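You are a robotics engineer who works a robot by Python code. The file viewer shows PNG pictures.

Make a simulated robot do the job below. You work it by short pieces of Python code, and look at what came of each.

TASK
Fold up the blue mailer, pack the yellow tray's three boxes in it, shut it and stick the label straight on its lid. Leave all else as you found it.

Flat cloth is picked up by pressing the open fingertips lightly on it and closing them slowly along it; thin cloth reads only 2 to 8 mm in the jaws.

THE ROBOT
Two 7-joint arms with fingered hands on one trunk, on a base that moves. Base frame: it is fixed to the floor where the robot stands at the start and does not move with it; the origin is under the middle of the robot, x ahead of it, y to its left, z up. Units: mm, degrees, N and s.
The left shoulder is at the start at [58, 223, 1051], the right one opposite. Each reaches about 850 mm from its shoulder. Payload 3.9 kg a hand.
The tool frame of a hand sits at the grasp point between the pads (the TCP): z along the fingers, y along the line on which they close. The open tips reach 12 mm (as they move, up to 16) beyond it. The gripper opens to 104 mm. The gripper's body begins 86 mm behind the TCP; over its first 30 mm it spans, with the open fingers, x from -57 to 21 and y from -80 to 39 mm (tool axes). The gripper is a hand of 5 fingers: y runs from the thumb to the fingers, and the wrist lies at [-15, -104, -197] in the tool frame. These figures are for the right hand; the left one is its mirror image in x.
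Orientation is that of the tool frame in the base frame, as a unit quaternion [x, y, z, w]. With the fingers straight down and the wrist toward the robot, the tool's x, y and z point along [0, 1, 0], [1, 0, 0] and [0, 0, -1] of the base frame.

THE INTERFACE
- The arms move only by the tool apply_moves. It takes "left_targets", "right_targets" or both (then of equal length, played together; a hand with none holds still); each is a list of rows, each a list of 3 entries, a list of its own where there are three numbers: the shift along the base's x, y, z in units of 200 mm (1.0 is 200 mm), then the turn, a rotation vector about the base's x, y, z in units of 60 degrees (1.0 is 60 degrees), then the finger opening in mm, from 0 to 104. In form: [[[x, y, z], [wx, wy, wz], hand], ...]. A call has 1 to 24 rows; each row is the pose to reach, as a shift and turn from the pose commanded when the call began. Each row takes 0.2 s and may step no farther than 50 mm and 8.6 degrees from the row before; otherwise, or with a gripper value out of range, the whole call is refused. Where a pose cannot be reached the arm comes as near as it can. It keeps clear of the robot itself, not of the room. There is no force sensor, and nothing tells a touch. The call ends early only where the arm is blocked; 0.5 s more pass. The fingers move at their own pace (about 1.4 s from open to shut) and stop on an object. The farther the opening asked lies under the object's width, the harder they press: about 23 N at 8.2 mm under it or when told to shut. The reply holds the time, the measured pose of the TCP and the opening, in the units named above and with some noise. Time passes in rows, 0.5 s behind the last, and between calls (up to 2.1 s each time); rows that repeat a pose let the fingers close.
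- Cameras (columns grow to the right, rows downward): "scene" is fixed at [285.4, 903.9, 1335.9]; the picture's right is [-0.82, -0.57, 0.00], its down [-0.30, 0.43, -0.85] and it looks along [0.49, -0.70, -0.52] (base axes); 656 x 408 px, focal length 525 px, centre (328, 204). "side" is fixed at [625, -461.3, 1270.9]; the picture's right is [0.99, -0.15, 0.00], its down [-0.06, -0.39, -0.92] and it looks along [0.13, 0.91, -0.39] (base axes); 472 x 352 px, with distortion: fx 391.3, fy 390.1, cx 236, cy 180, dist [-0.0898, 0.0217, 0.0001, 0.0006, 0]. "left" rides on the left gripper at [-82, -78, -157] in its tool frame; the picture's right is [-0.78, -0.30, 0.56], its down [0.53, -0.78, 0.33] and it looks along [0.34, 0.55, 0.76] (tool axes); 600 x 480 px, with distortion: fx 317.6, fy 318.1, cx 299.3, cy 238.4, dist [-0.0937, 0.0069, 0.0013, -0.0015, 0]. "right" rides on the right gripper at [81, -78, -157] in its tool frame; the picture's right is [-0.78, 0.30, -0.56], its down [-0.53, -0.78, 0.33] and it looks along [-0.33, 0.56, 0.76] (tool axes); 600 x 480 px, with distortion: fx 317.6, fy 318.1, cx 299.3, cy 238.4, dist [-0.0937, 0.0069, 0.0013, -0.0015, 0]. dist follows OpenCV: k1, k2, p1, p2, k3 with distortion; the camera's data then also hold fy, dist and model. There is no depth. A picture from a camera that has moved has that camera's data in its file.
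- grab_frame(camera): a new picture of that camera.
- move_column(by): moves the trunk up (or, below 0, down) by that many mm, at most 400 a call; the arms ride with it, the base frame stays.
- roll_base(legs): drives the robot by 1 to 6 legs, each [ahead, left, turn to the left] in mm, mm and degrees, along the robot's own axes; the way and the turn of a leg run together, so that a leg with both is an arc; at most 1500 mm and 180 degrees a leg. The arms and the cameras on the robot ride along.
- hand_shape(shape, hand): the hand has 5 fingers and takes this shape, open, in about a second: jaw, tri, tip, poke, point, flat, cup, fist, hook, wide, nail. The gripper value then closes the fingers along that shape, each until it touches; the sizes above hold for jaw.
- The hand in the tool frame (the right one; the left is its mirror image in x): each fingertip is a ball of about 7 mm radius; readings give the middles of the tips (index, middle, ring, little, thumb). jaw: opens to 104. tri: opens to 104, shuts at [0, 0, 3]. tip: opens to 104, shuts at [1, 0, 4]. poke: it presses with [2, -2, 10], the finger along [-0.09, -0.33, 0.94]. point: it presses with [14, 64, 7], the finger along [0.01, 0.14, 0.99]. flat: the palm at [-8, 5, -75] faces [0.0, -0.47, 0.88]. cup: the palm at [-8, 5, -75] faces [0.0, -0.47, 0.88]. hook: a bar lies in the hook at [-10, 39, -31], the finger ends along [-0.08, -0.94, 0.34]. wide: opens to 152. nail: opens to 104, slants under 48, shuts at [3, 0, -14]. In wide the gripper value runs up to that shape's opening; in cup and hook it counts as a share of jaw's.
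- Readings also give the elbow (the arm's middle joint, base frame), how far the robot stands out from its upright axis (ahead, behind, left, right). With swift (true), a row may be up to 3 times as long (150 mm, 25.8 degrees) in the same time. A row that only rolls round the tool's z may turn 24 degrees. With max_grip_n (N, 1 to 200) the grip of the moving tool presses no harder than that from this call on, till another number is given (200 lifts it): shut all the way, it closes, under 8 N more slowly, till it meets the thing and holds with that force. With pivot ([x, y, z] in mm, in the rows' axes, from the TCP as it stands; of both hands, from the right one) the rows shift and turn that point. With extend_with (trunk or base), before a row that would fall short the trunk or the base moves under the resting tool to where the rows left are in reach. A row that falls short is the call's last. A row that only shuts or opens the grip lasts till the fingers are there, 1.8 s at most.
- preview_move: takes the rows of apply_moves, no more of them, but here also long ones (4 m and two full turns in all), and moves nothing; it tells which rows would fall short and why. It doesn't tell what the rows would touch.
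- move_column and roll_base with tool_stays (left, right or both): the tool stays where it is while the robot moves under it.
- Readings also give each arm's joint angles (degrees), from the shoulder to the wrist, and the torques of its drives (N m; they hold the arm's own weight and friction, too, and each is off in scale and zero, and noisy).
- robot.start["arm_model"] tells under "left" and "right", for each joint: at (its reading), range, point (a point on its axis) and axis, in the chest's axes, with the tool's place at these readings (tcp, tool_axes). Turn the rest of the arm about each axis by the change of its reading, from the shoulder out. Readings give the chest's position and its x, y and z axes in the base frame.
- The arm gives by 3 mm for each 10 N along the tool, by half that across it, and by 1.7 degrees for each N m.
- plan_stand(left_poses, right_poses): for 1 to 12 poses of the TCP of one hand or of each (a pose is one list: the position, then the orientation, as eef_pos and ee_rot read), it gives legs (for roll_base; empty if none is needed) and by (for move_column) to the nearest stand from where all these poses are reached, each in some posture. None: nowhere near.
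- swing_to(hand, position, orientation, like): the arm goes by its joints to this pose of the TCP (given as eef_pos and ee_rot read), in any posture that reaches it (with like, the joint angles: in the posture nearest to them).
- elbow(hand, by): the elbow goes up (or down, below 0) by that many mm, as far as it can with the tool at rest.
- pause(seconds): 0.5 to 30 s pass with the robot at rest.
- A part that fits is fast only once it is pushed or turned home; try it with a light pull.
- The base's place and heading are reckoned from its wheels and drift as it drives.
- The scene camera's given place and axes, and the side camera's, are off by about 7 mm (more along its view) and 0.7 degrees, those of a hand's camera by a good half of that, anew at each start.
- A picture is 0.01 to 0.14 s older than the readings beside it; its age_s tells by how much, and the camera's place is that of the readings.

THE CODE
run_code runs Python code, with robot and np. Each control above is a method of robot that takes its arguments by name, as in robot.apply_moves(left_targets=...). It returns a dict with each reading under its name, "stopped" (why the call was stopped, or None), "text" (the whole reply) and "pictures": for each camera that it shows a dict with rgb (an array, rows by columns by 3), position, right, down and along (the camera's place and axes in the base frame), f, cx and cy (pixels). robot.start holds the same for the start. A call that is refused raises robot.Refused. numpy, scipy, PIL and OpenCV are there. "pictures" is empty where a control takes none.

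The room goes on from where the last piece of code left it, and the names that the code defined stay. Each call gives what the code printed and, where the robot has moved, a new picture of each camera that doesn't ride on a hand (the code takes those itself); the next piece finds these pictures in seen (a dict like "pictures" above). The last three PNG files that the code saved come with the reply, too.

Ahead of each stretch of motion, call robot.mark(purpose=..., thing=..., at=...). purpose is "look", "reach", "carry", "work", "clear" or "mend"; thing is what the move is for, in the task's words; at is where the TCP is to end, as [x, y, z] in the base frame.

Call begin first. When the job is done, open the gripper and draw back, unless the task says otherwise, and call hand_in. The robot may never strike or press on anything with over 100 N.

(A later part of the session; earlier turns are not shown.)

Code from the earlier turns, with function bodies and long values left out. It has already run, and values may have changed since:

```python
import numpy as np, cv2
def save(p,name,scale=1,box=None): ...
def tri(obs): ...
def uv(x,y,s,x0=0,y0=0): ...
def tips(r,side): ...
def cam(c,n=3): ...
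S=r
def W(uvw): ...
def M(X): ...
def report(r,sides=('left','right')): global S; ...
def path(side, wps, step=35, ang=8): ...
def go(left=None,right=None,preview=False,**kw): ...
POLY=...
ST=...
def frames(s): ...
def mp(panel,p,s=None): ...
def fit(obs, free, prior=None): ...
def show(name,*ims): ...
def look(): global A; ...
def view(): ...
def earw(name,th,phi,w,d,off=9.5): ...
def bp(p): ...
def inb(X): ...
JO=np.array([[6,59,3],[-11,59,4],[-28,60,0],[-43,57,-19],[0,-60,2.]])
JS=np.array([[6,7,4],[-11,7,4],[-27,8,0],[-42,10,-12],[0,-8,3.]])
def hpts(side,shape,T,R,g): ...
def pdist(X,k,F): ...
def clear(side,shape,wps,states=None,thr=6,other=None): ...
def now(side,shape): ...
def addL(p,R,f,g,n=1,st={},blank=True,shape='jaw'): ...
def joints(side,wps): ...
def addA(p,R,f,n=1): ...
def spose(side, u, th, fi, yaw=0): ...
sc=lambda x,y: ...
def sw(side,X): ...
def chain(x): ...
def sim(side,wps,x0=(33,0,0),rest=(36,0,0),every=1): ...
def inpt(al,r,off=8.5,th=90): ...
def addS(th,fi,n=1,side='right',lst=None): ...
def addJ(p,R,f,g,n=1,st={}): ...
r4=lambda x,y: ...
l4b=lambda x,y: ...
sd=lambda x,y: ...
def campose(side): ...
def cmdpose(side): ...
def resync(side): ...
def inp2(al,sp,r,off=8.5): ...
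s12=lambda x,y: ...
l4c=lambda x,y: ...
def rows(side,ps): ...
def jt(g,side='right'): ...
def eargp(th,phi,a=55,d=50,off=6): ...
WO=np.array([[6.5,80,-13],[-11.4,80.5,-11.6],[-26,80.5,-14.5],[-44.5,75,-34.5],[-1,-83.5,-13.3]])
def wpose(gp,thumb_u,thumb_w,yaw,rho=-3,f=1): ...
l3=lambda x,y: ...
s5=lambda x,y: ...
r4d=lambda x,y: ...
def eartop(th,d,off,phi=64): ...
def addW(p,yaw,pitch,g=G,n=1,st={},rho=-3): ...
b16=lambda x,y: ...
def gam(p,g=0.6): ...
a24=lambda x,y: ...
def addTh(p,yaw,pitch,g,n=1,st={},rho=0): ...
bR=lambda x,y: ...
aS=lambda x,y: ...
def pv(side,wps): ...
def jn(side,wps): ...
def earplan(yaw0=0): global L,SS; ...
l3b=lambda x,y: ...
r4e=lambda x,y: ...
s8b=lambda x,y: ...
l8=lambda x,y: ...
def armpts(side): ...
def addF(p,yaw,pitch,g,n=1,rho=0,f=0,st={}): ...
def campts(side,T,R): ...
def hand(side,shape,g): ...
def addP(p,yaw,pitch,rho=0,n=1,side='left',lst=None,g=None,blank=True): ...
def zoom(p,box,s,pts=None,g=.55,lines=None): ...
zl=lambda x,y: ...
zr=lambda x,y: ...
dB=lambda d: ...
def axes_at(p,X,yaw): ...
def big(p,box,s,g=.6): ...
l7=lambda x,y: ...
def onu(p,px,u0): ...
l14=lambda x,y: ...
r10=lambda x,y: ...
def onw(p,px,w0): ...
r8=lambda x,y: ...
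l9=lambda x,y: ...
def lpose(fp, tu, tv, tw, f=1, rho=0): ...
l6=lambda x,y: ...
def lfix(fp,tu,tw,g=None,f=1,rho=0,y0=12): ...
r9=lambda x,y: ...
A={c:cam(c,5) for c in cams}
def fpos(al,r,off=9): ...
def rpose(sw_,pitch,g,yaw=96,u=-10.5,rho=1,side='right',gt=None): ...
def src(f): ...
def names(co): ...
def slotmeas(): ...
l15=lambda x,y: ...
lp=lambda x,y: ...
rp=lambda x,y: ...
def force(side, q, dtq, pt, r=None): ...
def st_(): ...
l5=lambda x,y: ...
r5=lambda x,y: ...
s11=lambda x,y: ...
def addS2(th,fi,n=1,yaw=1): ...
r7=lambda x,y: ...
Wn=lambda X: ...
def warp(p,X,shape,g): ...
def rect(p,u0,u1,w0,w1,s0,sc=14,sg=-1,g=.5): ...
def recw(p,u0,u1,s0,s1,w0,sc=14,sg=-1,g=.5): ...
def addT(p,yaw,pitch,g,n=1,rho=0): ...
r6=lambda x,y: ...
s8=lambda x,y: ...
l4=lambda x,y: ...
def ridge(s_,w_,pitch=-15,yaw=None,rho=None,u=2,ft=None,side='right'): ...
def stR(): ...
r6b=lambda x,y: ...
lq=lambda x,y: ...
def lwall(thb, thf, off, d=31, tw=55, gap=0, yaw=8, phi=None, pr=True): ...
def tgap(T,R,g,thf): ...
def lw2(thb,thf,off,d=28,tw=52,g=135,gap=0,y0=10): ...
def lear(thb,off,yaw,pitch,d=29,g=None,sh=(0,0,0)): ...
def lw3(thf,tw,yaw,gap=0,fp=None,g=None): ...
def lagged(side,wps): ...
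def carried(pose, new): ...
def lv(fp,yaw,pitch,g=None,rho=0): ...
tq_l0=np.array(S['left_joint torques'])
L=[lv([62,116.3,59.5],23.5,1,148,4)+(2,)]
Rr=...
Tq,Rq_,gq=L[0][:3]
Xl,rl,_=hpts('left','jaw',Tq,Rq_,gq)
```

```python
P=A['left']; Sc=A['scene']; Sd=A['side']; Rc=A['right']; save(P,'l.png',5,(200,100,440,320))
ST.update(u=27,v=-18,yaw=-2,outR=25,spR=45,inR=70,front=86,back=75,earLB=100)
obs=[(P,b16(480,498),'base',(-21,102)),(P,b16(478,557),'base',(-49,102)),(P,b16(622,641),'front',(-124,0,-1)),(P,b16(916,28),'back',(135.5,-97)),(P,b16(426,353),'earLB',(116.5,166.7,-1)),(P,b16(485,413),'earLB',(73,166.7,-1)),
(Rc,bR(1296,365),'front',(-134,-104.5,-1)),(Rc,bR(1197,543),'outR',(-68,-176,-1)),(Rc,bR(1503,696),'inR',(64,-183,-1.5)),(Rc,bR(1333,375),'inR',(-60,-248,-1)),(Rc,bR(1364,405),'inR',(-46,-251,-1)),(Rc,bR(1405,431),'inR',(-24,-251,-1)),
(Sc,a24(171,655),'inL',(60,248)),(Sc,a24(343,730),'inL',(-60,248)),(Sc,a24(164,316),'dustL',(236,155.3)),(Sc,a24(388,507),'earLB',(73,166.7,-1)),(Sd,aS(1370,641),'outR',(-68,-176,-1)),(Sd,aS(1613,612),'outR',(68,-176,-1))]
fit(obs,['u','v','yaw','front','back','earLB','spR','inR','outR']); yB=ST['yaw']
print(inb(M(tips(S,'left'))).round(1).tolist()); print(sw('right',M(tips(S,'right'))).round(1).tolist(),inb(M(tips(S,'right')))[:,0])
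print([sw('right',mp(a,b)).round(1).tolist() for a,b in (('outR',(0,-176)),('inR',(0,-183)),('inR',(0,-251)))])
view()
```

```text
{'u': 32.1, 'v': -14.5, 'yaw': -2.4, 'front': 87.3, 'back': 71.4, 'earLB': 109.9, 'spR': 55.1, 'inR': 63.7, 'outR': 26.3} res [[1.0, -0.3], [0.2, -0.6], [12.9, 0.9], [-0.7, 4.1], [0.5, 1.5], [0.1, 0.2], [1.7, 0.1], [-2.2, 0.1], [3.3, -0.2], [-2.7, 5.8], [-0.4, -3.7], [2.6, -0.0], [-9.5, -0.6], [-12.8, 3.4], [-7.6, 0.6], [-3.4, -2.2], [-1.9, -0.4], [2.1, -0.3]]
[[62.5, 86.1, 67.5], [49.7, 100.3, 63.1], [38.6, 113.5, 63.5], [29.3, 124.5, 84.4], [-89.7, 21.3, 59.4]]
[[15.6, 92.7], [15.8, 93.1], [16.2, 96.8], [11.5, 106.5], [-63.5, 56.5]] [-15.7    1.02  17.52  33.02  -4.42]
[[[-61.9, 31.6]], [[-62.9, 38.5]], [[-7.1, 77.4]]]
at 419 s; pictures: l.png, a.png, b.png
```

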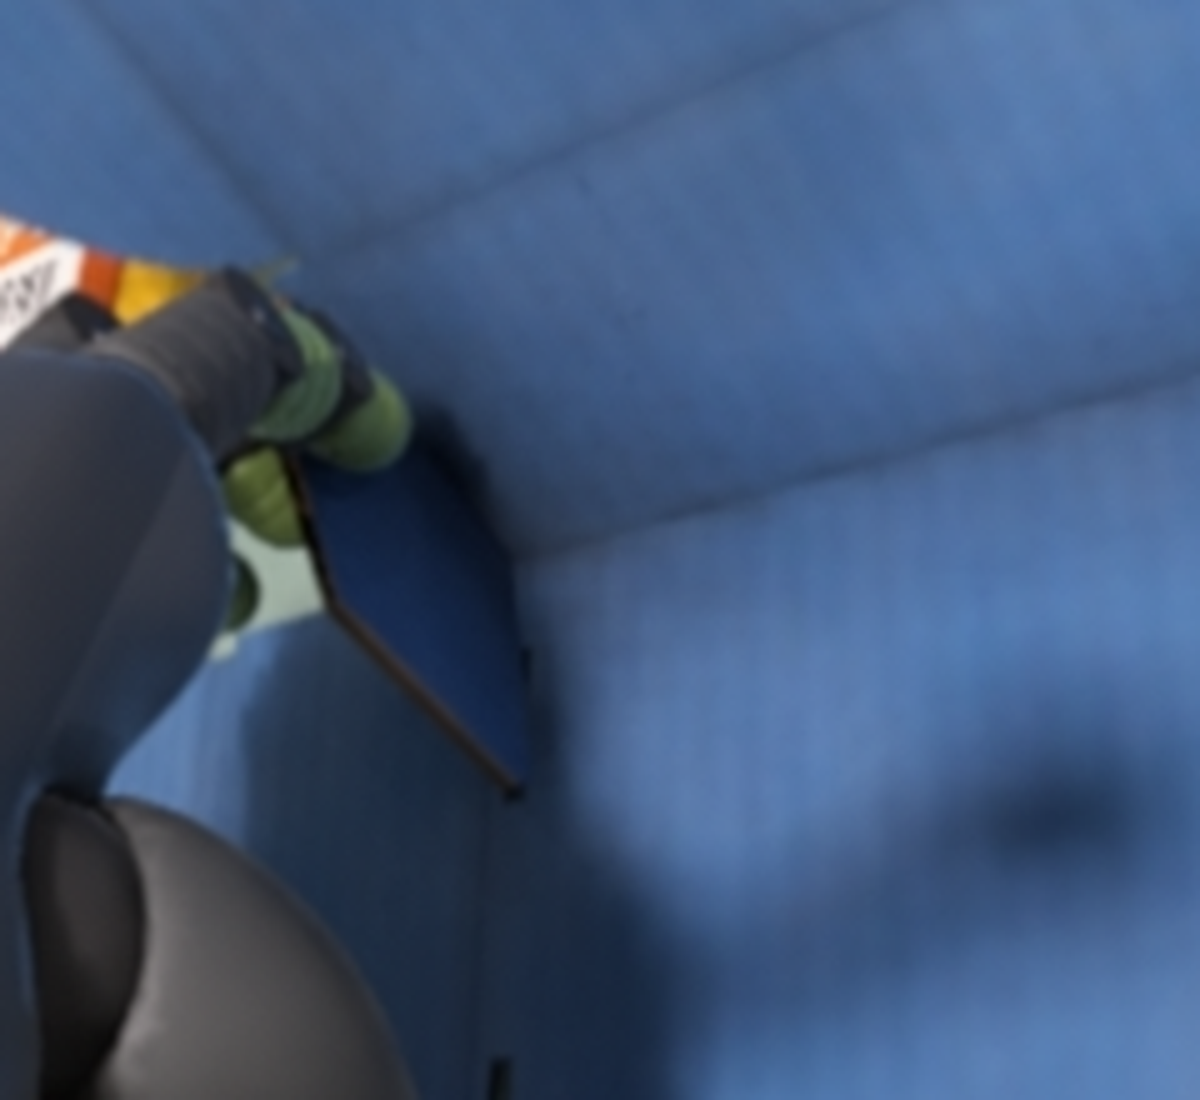

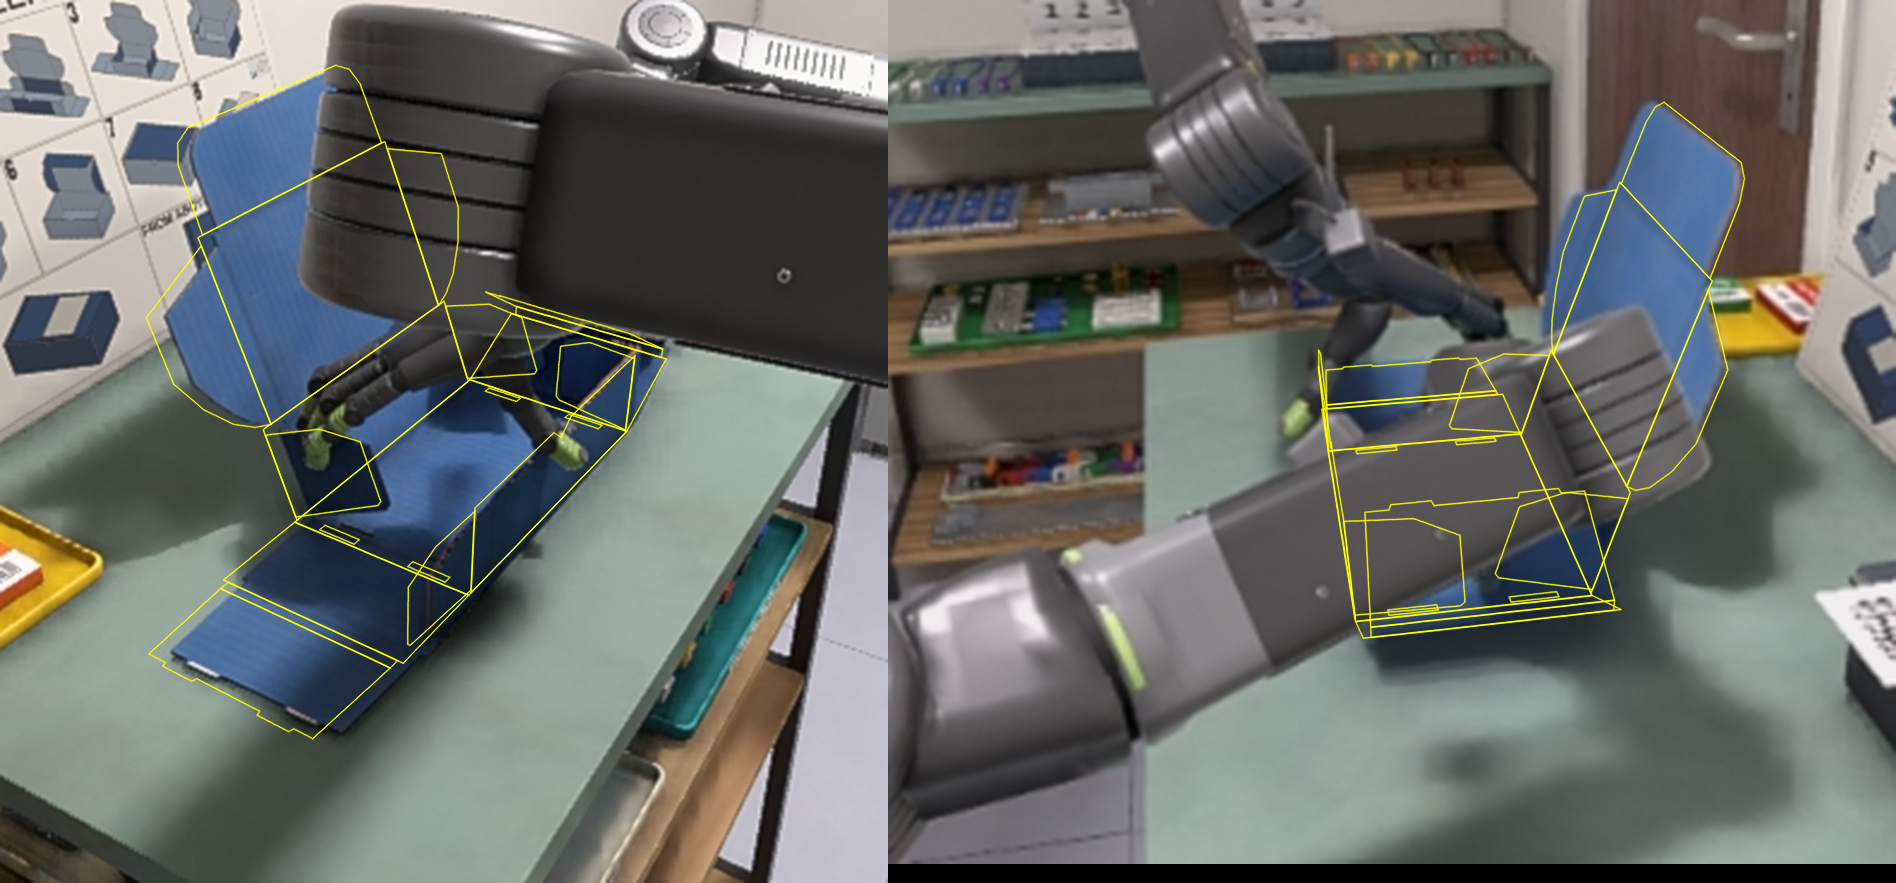

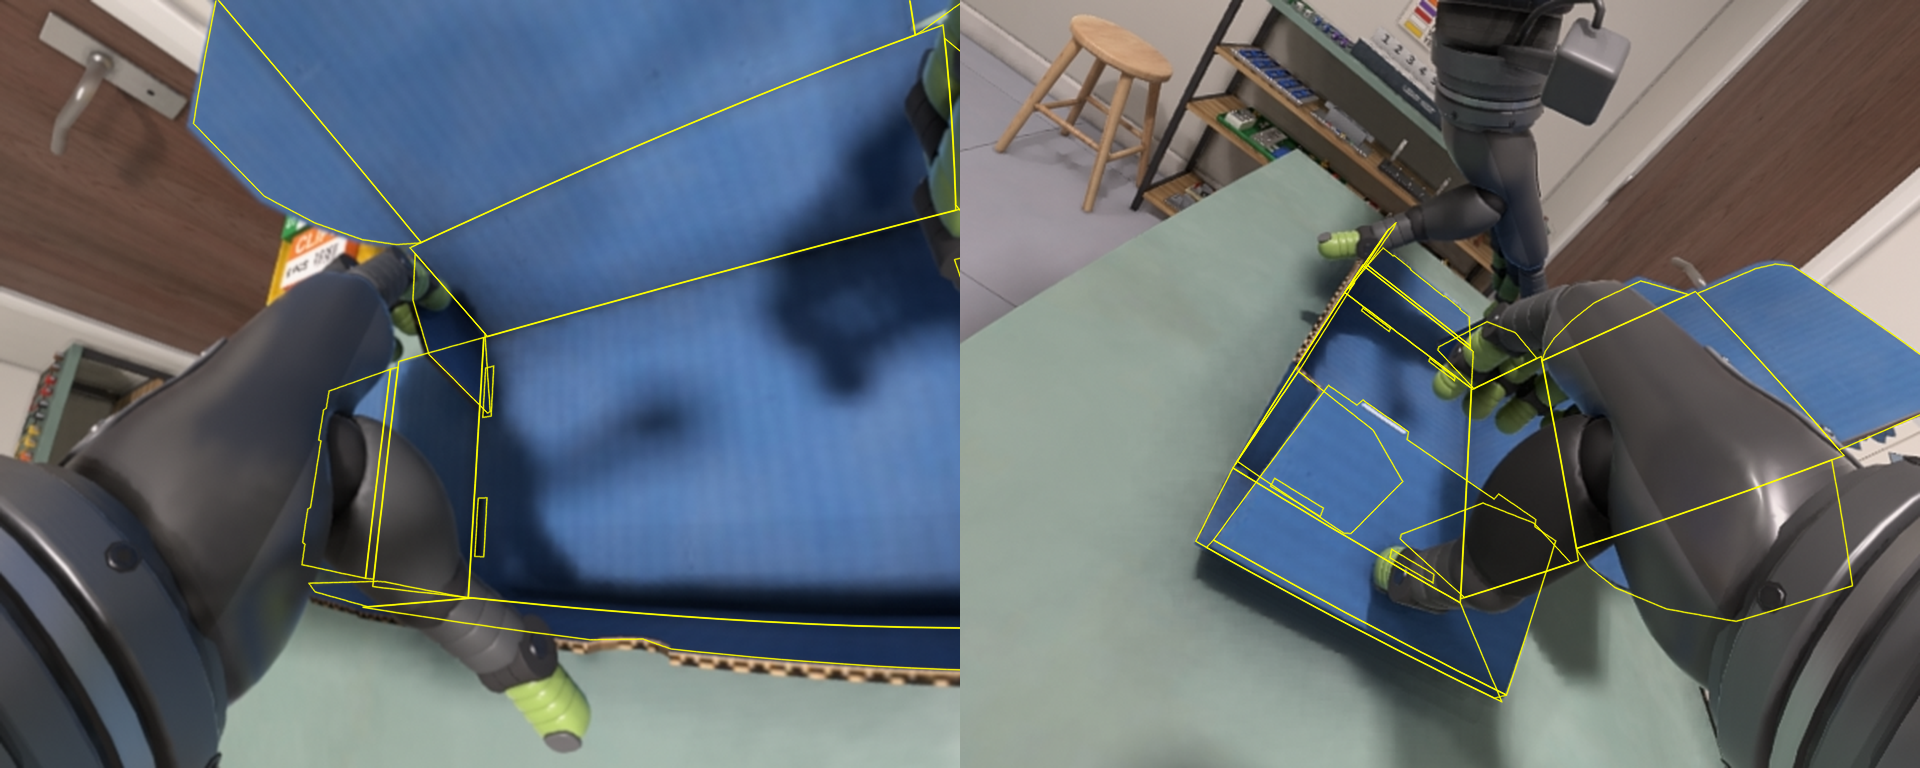

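```python
fit(obs,['u','v','w','roll','yaw','front','back','earLB','spR','inR','outR','outL']); yB=ST['yaw']
print(inb(M(tips(S,'left'))).round(1).tolist()); print(sw('right',M(tips(S,'right'))).round(1).tolist(),inb(M(tips(S,'right')))[:,0])
print([sw('right',mp(a,b)).round(1).tolist() for a,b in (('outR',(0,-176)),('inR',(0,-183)),('inR',(0,-251)))],bp([0,-107,0]),bp([0,107,0]))
print('left F',force('left',S['left_joint angles'],np.array(S['left_joint torques'])-tq_l0,[2,82,-8]))
view(); show('c.png',big(Sc,(180,170,420,370),5,.5))
```

```text
{'u': 31.8, 'v': -14.8, 'w': 1.7, 'roll': 0.1, 'yaw': -2.2, 'front': 87.8, 'back': 71.9, 'earLB': 110.8, 'spR': 56.1, 'inR': 64.4, 'outR': 25.9, 'outL': -0.2} res [[-0.1, 0.1], [-0.8, 0.1], [12.8, 1.0], [-0.2, 1.8], [0.3, 1.5], [0.3, 0.1], [3.5, -0.5], [-1.7, 0.6], [4.7, -0.2], [-2.6, 5.9], [-0.4, -3.6], [2.6, -0.1], [-9.0, -1.3], [-12.0, 2.6], [-6.7, -0.6], [-2.8, -3.1], [-1.8, -0.6], [2.3, -0.7]]
[[63.0, 86.3, 65.7], [50.3, 100.6, 61.2], [39.2, 113.8, 61.6], [29.9, 124.9, 82.6], [-89.3, 21.9, 57.7]]
[[16.1, 91.1], [16.3, 91.6], [16.6, 95.3], [11.9, 104.9], [-63.1, 55.1]] [-15.7    1.02  17.52  33.    -4.66]
[[[-62.1, 31.1]], [[-63.0, 38.1]], [[-6.4, 75.7]]] [  27.59 -121.71    1.52] [35.95 92.13  1.84]
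left F (array([-0.2,  2.3,  6. ]), array([-0. , -0.1,  0.1, -0.2,  0.1, -0. ,  0.1]))
at 419 s; pictures: a.png, b.png, c.png
```

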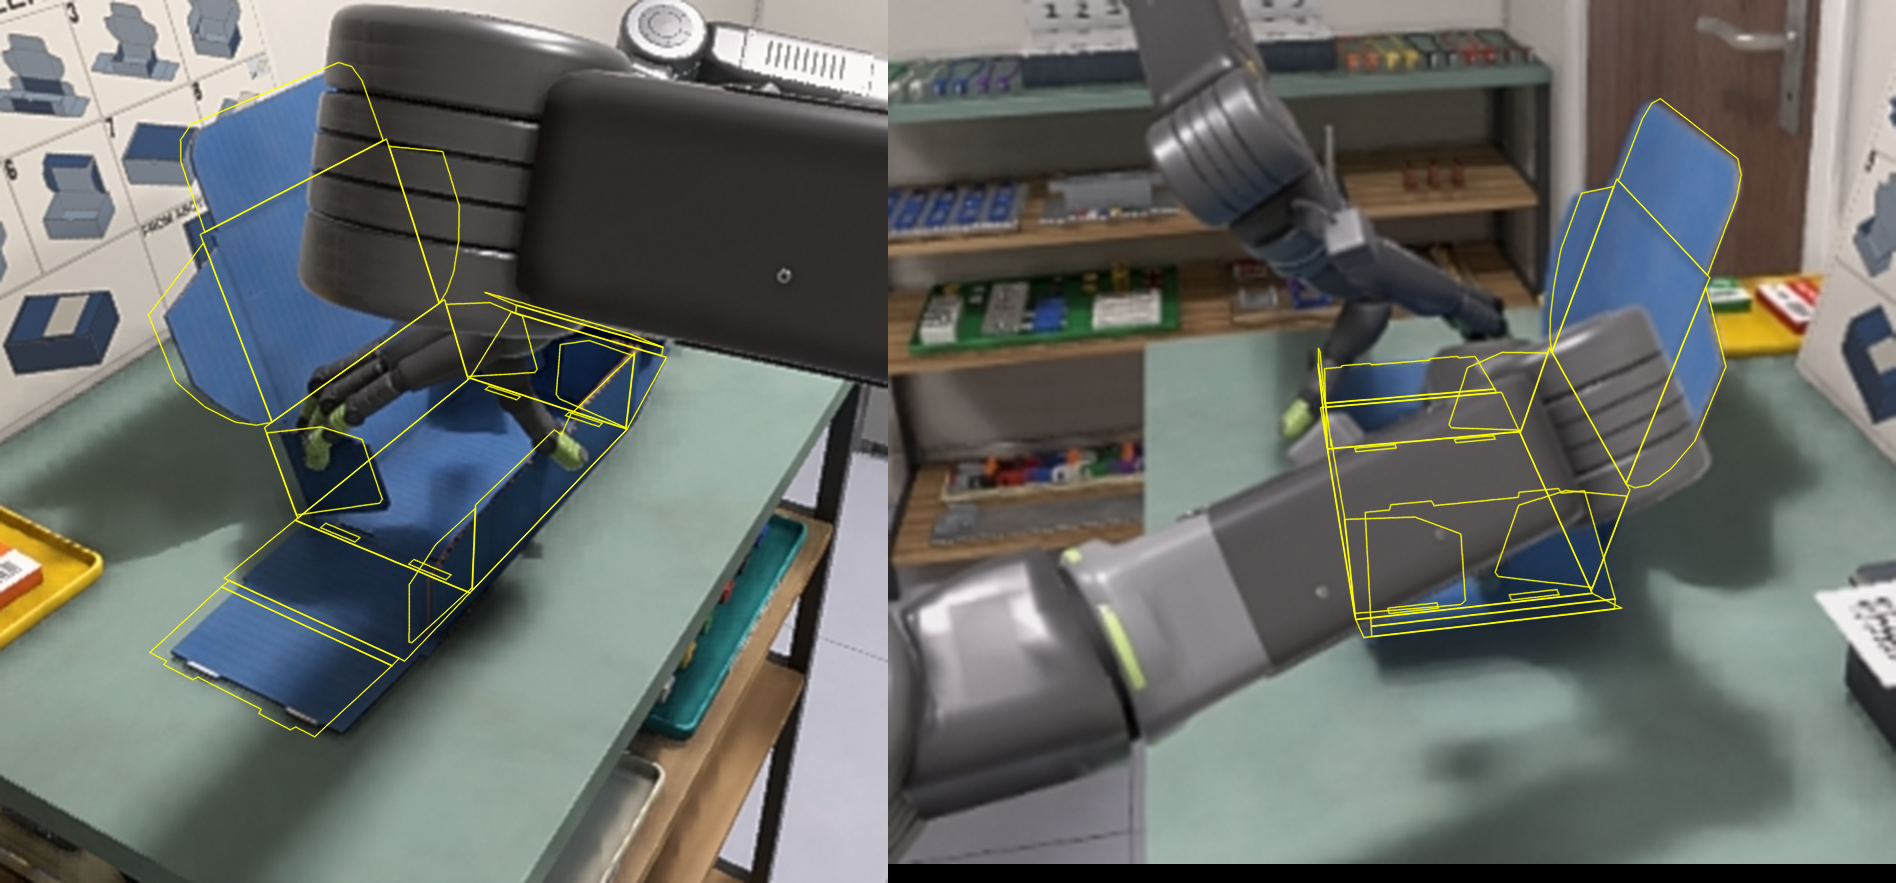

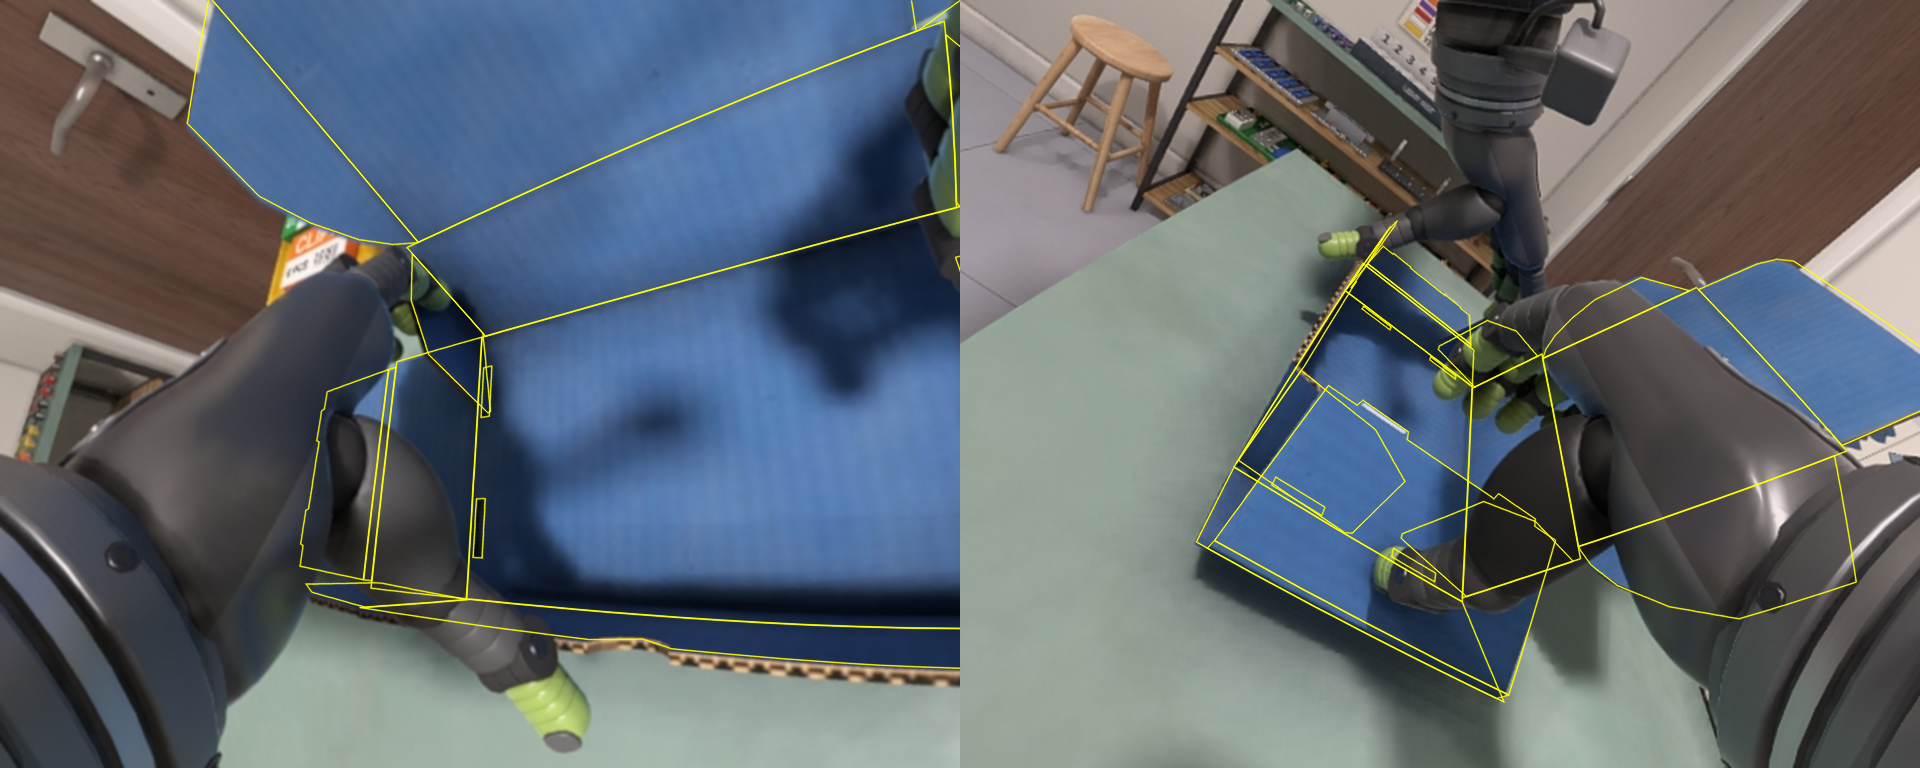

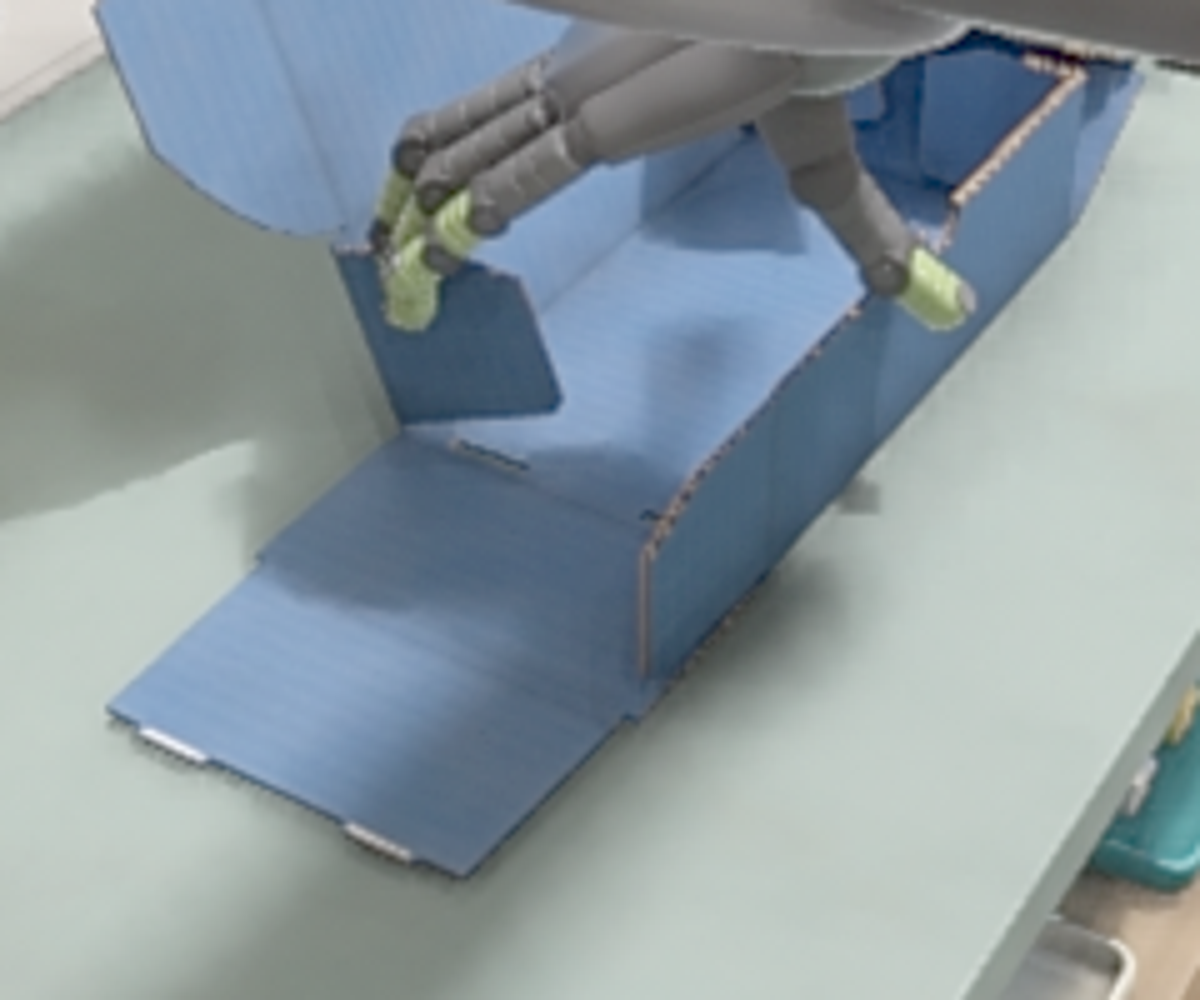

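```python
r=robot.pause(seconds=0.5); report(r); ST.update(w=0,roll=0,outL=0); look()
```

```text
left tcp [15.69 40.99 47.31] err [-0.8  -0.77  0.47] 0.2deg g 146.6 q [  95.   13. -112.   96.   55.  -85.  113.] tq [17.5, -0.79, 6.53, -0.41, -0.59, 0.25, -0.13]
   tips [[91.7, 67.2, 61.1], [85.1, 81.9, 59.3], [73.4, 95.7, 59.9], [64.8, 107.1, 80.9], [-60.4, 8.1, 60.5]]
right tcp [  19.25 -138.16   77.11] err [ 0.72 -1.07  0.01] 0.4deg g 61.8 q [ 50.  36. -40.  74. 111. -78. -73.] tq [15.83, 4.16, 4.92, 5.35, 0.93, 0.38, 0.14]
   tips [[12.3, -102.1, 89.5], [29.0, -102.6, 89.9], [45.5, -102.9, 93.6], [60.4, -105.6, 105.5], [20.4, -172.8, 56.6]]
at 419 s; pictures: scene, side, a.png, b.png
```

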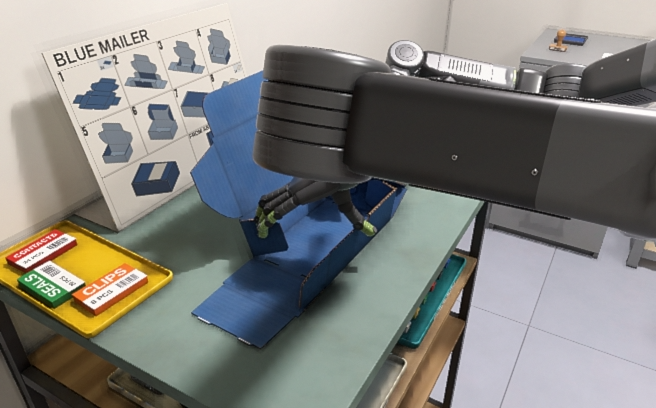

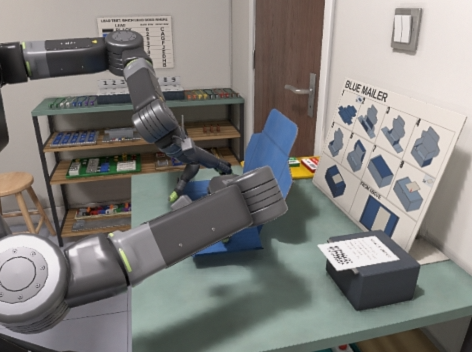

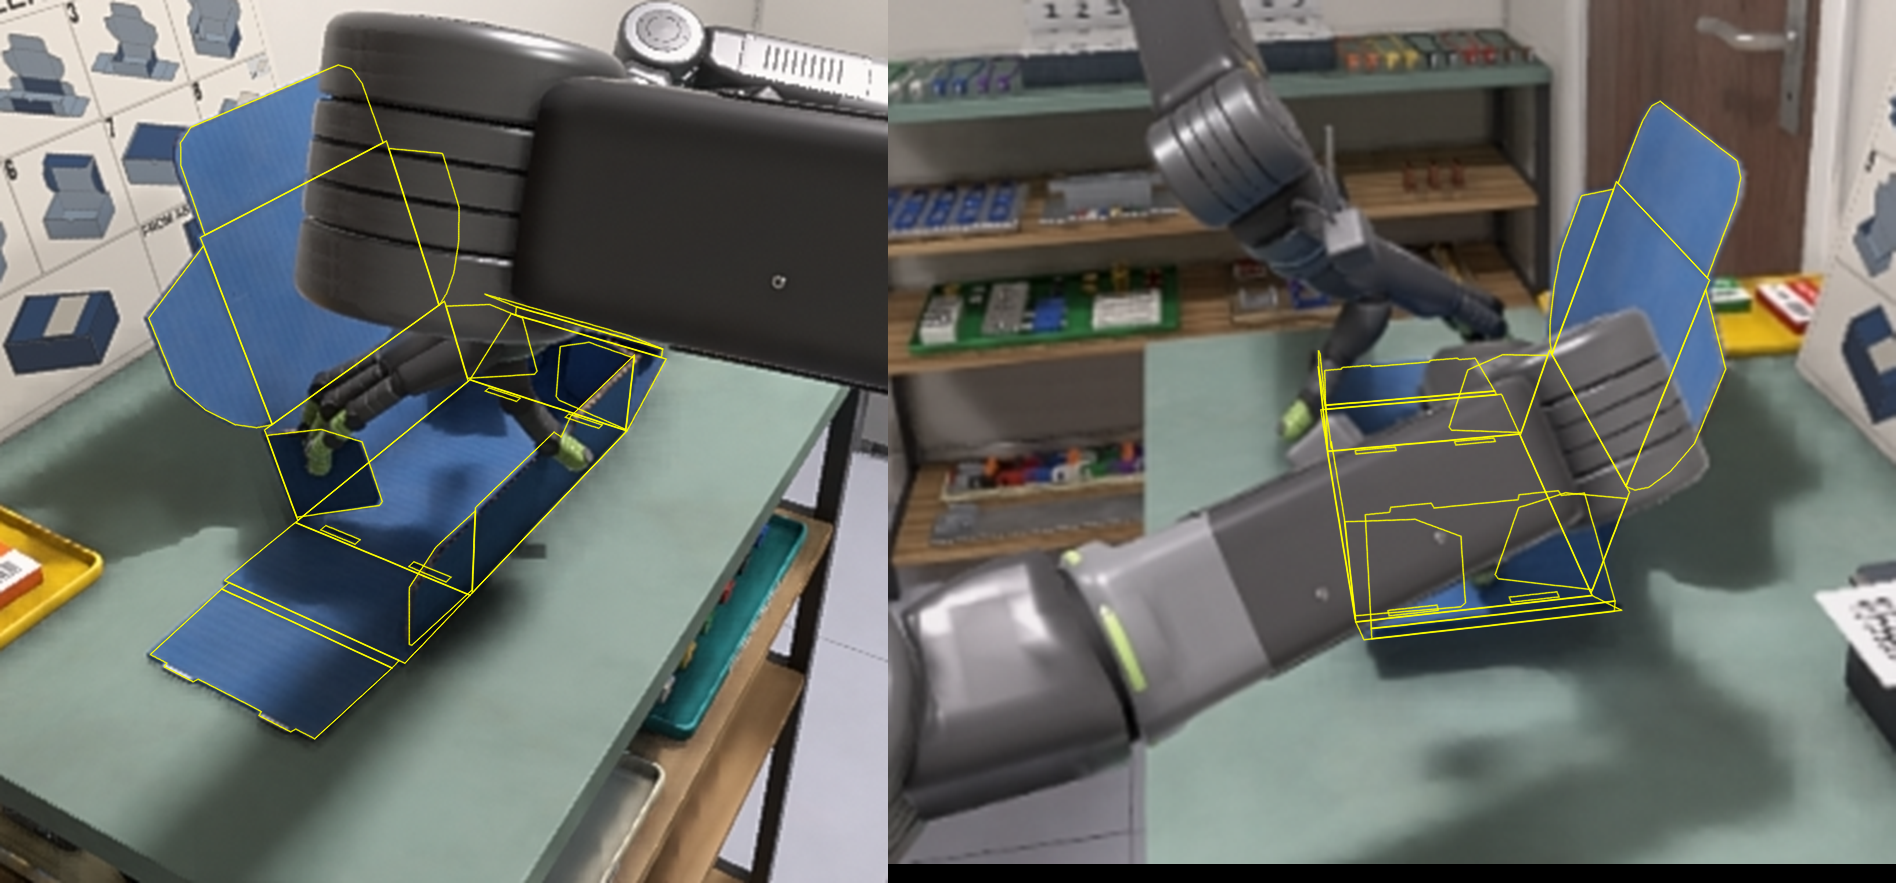

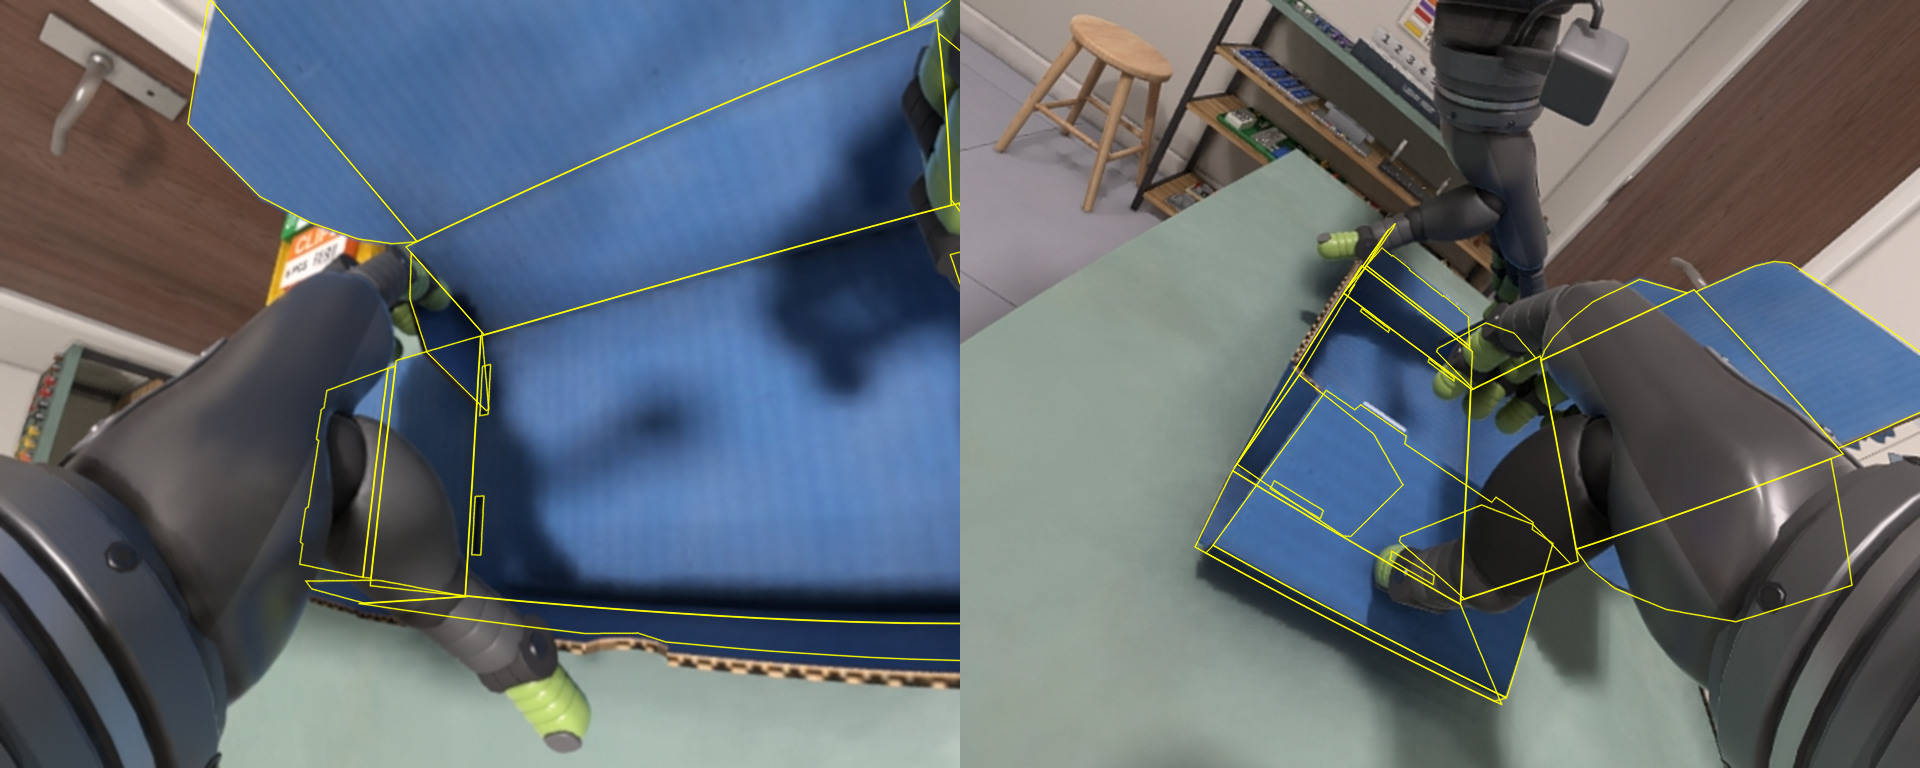

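```python
look()
report(robot.pause(seconds=0.5)) if False else None
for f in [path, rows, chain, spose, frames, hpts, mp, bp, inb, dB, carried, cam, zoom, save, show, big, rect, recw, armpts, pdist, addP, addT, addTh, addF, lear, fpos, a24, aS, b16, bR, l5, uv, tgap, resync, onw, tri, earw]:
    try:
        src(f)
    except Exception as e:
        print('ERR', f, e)
print(POLY)
print(JS,JO,WO)
```

```text
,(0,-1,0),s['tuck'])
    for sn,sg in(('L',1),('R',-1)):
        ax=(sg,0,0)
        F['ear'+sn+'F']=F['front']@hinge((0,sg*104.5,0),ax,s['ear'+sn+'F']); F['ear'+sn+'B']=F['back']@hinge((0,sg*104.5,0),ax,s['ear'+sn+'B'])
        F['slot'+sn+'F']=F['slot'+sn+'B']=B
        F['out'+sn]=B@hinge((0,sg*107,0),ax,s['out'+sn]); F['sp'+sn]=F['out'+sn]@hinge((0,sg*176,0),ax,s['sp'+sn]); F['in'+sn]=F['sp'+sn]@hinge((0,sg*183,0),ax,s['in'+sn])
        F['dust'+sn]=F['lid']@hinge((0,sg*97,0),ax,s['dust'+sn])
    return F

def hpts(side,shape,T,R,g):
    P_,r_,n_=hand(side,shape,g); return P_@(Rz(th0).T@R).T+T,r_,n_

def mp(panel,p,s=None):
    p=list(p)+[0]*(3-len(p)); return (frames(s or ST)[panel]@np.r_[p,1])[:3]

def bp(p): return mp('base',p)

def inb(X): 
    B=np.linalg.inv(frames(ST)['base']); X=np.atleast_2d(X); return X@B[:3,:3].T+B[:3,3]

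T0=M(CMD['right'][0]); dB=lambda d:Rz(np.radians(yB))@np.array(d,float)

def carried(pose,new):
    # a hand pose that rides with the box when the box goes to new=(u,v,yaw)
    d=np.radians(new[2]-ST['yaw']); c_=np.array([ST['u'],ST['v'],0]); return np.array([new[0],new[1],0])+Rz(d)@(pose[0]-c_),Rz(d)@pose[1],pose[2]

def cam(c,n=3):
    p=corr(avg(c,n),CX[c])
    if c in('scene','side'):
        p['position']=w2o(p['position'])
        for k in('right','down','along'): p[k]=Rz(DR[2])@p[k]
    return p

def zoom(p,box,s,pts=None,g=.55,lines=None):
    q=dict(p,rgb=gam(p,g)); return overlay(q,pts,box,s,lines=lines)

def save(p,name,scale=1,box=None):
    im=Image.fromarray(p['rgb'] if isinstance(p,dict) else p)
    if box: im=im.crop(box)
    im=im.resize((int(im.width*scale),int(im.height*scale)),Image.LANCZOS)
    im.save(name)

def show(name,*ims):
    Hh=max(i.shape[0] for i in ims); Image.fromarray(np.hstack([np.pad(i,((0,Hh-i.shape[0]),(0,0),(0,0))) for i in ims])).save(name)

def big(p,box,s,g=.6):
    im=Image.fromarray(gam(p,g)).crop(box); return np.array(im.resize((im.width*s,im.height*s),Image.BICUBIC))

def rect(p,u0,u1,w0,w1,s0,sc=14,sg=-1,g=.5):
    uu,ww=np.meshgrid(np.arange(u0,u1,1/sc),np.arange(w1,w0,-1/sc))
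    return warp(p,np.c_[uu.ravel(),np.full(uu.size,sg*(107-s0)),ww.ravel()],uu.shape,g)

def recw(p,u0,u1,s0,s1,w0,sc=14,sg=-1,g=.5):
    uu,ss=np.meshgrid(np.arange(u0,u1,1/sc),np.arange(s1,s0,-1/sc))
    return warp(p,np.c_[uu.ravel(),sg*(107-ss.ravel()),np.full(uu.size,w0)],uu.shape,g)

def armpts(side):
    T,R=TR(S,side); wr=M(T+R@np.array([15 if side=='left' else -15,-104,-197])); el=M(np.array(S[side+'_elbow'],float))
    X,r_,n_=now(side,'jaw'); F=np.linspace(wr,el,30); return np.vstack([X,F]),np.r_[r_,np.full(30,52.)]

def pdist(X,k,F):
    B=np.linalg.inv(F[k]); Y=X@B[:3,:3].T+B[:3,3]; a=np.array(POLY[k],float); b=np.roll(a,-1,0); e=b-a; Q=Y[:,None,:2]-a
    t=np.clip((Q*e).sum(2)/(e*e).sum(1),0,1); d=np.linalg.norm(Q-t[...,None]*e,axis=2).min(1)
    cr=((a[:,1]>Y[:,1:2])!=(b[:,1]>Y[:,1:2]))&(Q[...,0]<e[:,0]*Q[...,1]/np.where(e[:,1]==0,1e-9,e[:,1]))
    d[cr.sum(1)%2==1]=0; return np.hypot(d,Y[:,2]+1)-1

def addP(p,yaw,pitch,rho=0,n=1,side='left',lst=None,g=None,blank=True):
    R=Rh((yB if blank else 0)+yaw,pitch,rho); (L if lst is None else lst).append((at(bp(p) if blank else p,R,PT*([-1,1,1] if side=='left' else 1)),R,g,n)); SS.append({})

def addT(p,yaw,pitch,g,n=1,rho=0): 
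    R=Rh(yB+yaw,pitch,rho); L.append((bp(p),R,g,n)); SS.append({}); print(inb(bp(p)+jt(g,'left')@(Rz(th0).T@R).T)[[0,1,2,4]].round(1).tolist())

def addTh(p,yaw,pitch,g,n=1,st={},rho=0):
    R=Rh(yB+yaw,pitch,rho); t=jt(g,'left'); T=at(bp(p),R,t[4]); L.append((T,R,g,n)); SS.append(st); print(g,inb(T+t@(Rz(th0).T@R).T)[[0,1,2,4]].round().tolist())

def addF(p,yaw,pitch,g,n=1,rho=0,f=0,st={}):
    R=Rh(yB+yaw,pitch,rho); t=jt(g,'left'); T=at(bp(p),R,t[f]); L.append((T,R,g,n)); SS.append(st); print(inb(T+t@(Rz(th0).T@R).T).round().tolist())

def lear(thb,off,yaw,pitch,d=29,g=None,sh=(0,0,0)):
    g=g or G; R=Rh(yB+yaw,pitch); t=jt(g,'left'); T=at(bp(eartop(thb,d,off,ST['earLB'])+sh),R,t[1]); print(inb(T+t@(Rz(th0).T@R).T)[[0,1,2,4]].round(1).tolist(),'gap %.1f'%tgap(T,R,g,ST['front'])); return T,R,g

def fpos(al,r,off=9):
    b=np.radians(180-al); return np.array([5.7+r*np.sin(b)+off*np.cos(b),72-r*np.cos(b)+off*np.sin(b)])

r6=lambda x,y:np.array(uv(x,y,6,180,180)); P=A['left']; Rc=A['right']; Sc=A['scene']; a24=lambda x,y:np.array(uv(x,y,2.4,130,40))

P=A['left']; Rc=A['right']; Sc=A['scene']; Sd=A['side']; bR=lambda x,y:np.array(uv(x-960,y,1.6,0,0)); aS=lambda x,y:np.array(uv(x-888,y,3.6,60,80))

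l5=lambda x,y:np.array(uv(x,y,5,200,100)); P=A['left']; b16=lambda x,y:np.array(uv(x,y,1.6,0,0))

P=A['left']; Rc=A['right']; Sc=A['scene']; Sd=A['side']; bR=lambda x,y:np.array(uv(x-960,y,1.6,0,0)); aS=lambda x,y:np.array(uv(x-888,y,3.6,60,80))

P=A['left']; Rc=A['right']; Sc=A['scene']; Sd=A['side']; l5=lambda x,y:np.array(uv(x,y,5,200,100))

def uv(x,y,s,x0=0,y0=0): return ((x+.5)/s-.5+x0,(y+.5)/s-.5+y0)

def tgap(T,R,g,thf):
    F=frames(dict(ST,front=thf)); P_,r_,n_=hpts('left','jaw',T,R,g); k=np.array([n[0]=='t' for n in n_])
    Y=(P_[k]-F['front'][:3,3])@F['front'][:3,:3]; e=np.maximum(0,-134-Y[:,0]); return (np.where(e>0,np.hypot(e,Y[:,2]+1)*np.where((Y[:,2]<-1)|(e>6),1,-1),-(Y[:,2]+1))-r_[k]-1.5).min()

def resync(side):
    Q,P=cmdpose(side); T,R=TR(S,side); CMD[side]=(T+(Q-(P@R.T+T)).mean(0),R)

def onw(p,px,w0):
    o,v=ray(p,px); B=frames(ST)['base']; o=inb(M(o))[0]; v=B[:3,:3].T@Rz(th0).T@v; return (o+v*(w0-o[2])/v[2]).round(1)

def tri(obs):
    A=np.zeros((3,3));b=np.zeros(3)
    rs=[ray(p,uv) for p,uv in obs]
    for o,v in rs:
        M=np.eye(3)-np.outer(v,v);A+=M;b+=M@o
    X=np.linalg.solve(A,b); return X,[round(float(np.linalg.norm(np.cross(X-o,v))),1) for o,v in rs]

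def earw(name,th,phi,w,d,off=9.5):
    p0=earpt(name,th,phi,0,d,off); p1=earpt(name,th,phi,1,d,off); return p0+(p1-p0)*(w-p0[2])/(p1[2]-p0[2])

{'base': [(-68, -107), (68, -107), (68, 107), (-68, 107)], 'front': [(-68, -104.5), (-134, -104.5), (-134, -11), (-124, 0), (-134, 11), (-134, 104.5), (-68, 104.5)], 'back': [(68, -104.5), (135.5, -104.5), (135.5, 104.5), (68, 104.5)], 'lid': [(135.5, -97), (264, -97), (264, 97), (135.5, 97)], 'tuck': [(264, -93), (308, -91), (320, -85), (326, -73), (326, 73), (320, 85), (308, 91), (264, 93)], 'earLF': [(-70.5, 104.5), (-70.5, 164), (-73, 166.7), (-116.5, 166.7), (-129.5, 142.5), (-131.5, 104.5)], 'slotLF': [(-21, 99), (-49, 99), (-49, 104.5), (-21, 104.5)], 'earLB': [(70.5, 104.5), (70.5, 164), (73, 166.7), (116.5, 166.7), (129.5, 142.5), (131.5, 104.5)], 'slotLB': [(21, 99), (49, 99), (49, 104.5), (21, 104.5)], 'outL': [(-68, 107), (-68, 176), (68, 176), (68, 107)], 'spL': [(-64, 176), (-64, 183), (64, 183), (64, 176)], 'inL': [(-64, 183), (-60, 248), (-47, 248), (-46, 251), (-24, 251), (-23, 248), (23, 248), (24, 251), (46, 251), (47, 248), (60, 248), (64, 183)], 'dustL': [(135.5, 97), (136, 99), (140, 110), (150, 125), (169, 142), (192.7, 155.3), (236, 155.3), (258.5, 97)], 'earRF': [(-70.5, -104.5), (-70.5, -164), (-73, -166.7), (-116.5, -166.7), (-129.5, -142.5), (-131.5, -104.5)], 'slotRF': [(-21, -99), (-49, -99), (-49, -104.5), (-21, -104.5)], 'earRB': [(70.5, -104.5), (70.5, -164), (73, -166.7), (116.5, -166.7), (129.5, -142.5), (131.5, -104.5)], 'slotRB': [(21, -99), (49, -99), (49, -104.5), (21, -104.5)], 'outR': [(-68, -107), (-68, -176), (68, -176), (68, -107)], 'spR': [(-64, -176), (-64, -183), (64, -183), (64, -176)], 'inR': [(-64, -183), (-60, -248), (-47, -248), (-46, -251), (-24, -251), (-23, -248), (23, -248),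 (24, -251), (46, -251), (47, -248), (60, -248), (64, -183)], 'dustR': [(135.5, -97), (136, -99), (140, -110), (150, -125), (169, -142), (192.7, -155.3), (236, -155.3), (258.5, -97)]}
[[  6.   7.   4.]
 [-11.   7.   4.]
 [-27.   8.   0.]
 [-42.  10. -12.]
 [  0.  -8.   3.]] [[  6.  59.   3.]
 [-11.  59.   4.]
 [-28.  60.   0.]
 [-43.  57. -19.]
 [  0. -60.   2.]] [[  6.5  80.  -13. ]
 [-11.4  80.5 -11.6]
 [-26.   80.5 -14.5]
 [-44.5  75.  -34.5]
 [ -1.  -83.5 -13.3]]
at 419 s; pictures: a.png, b.png
```

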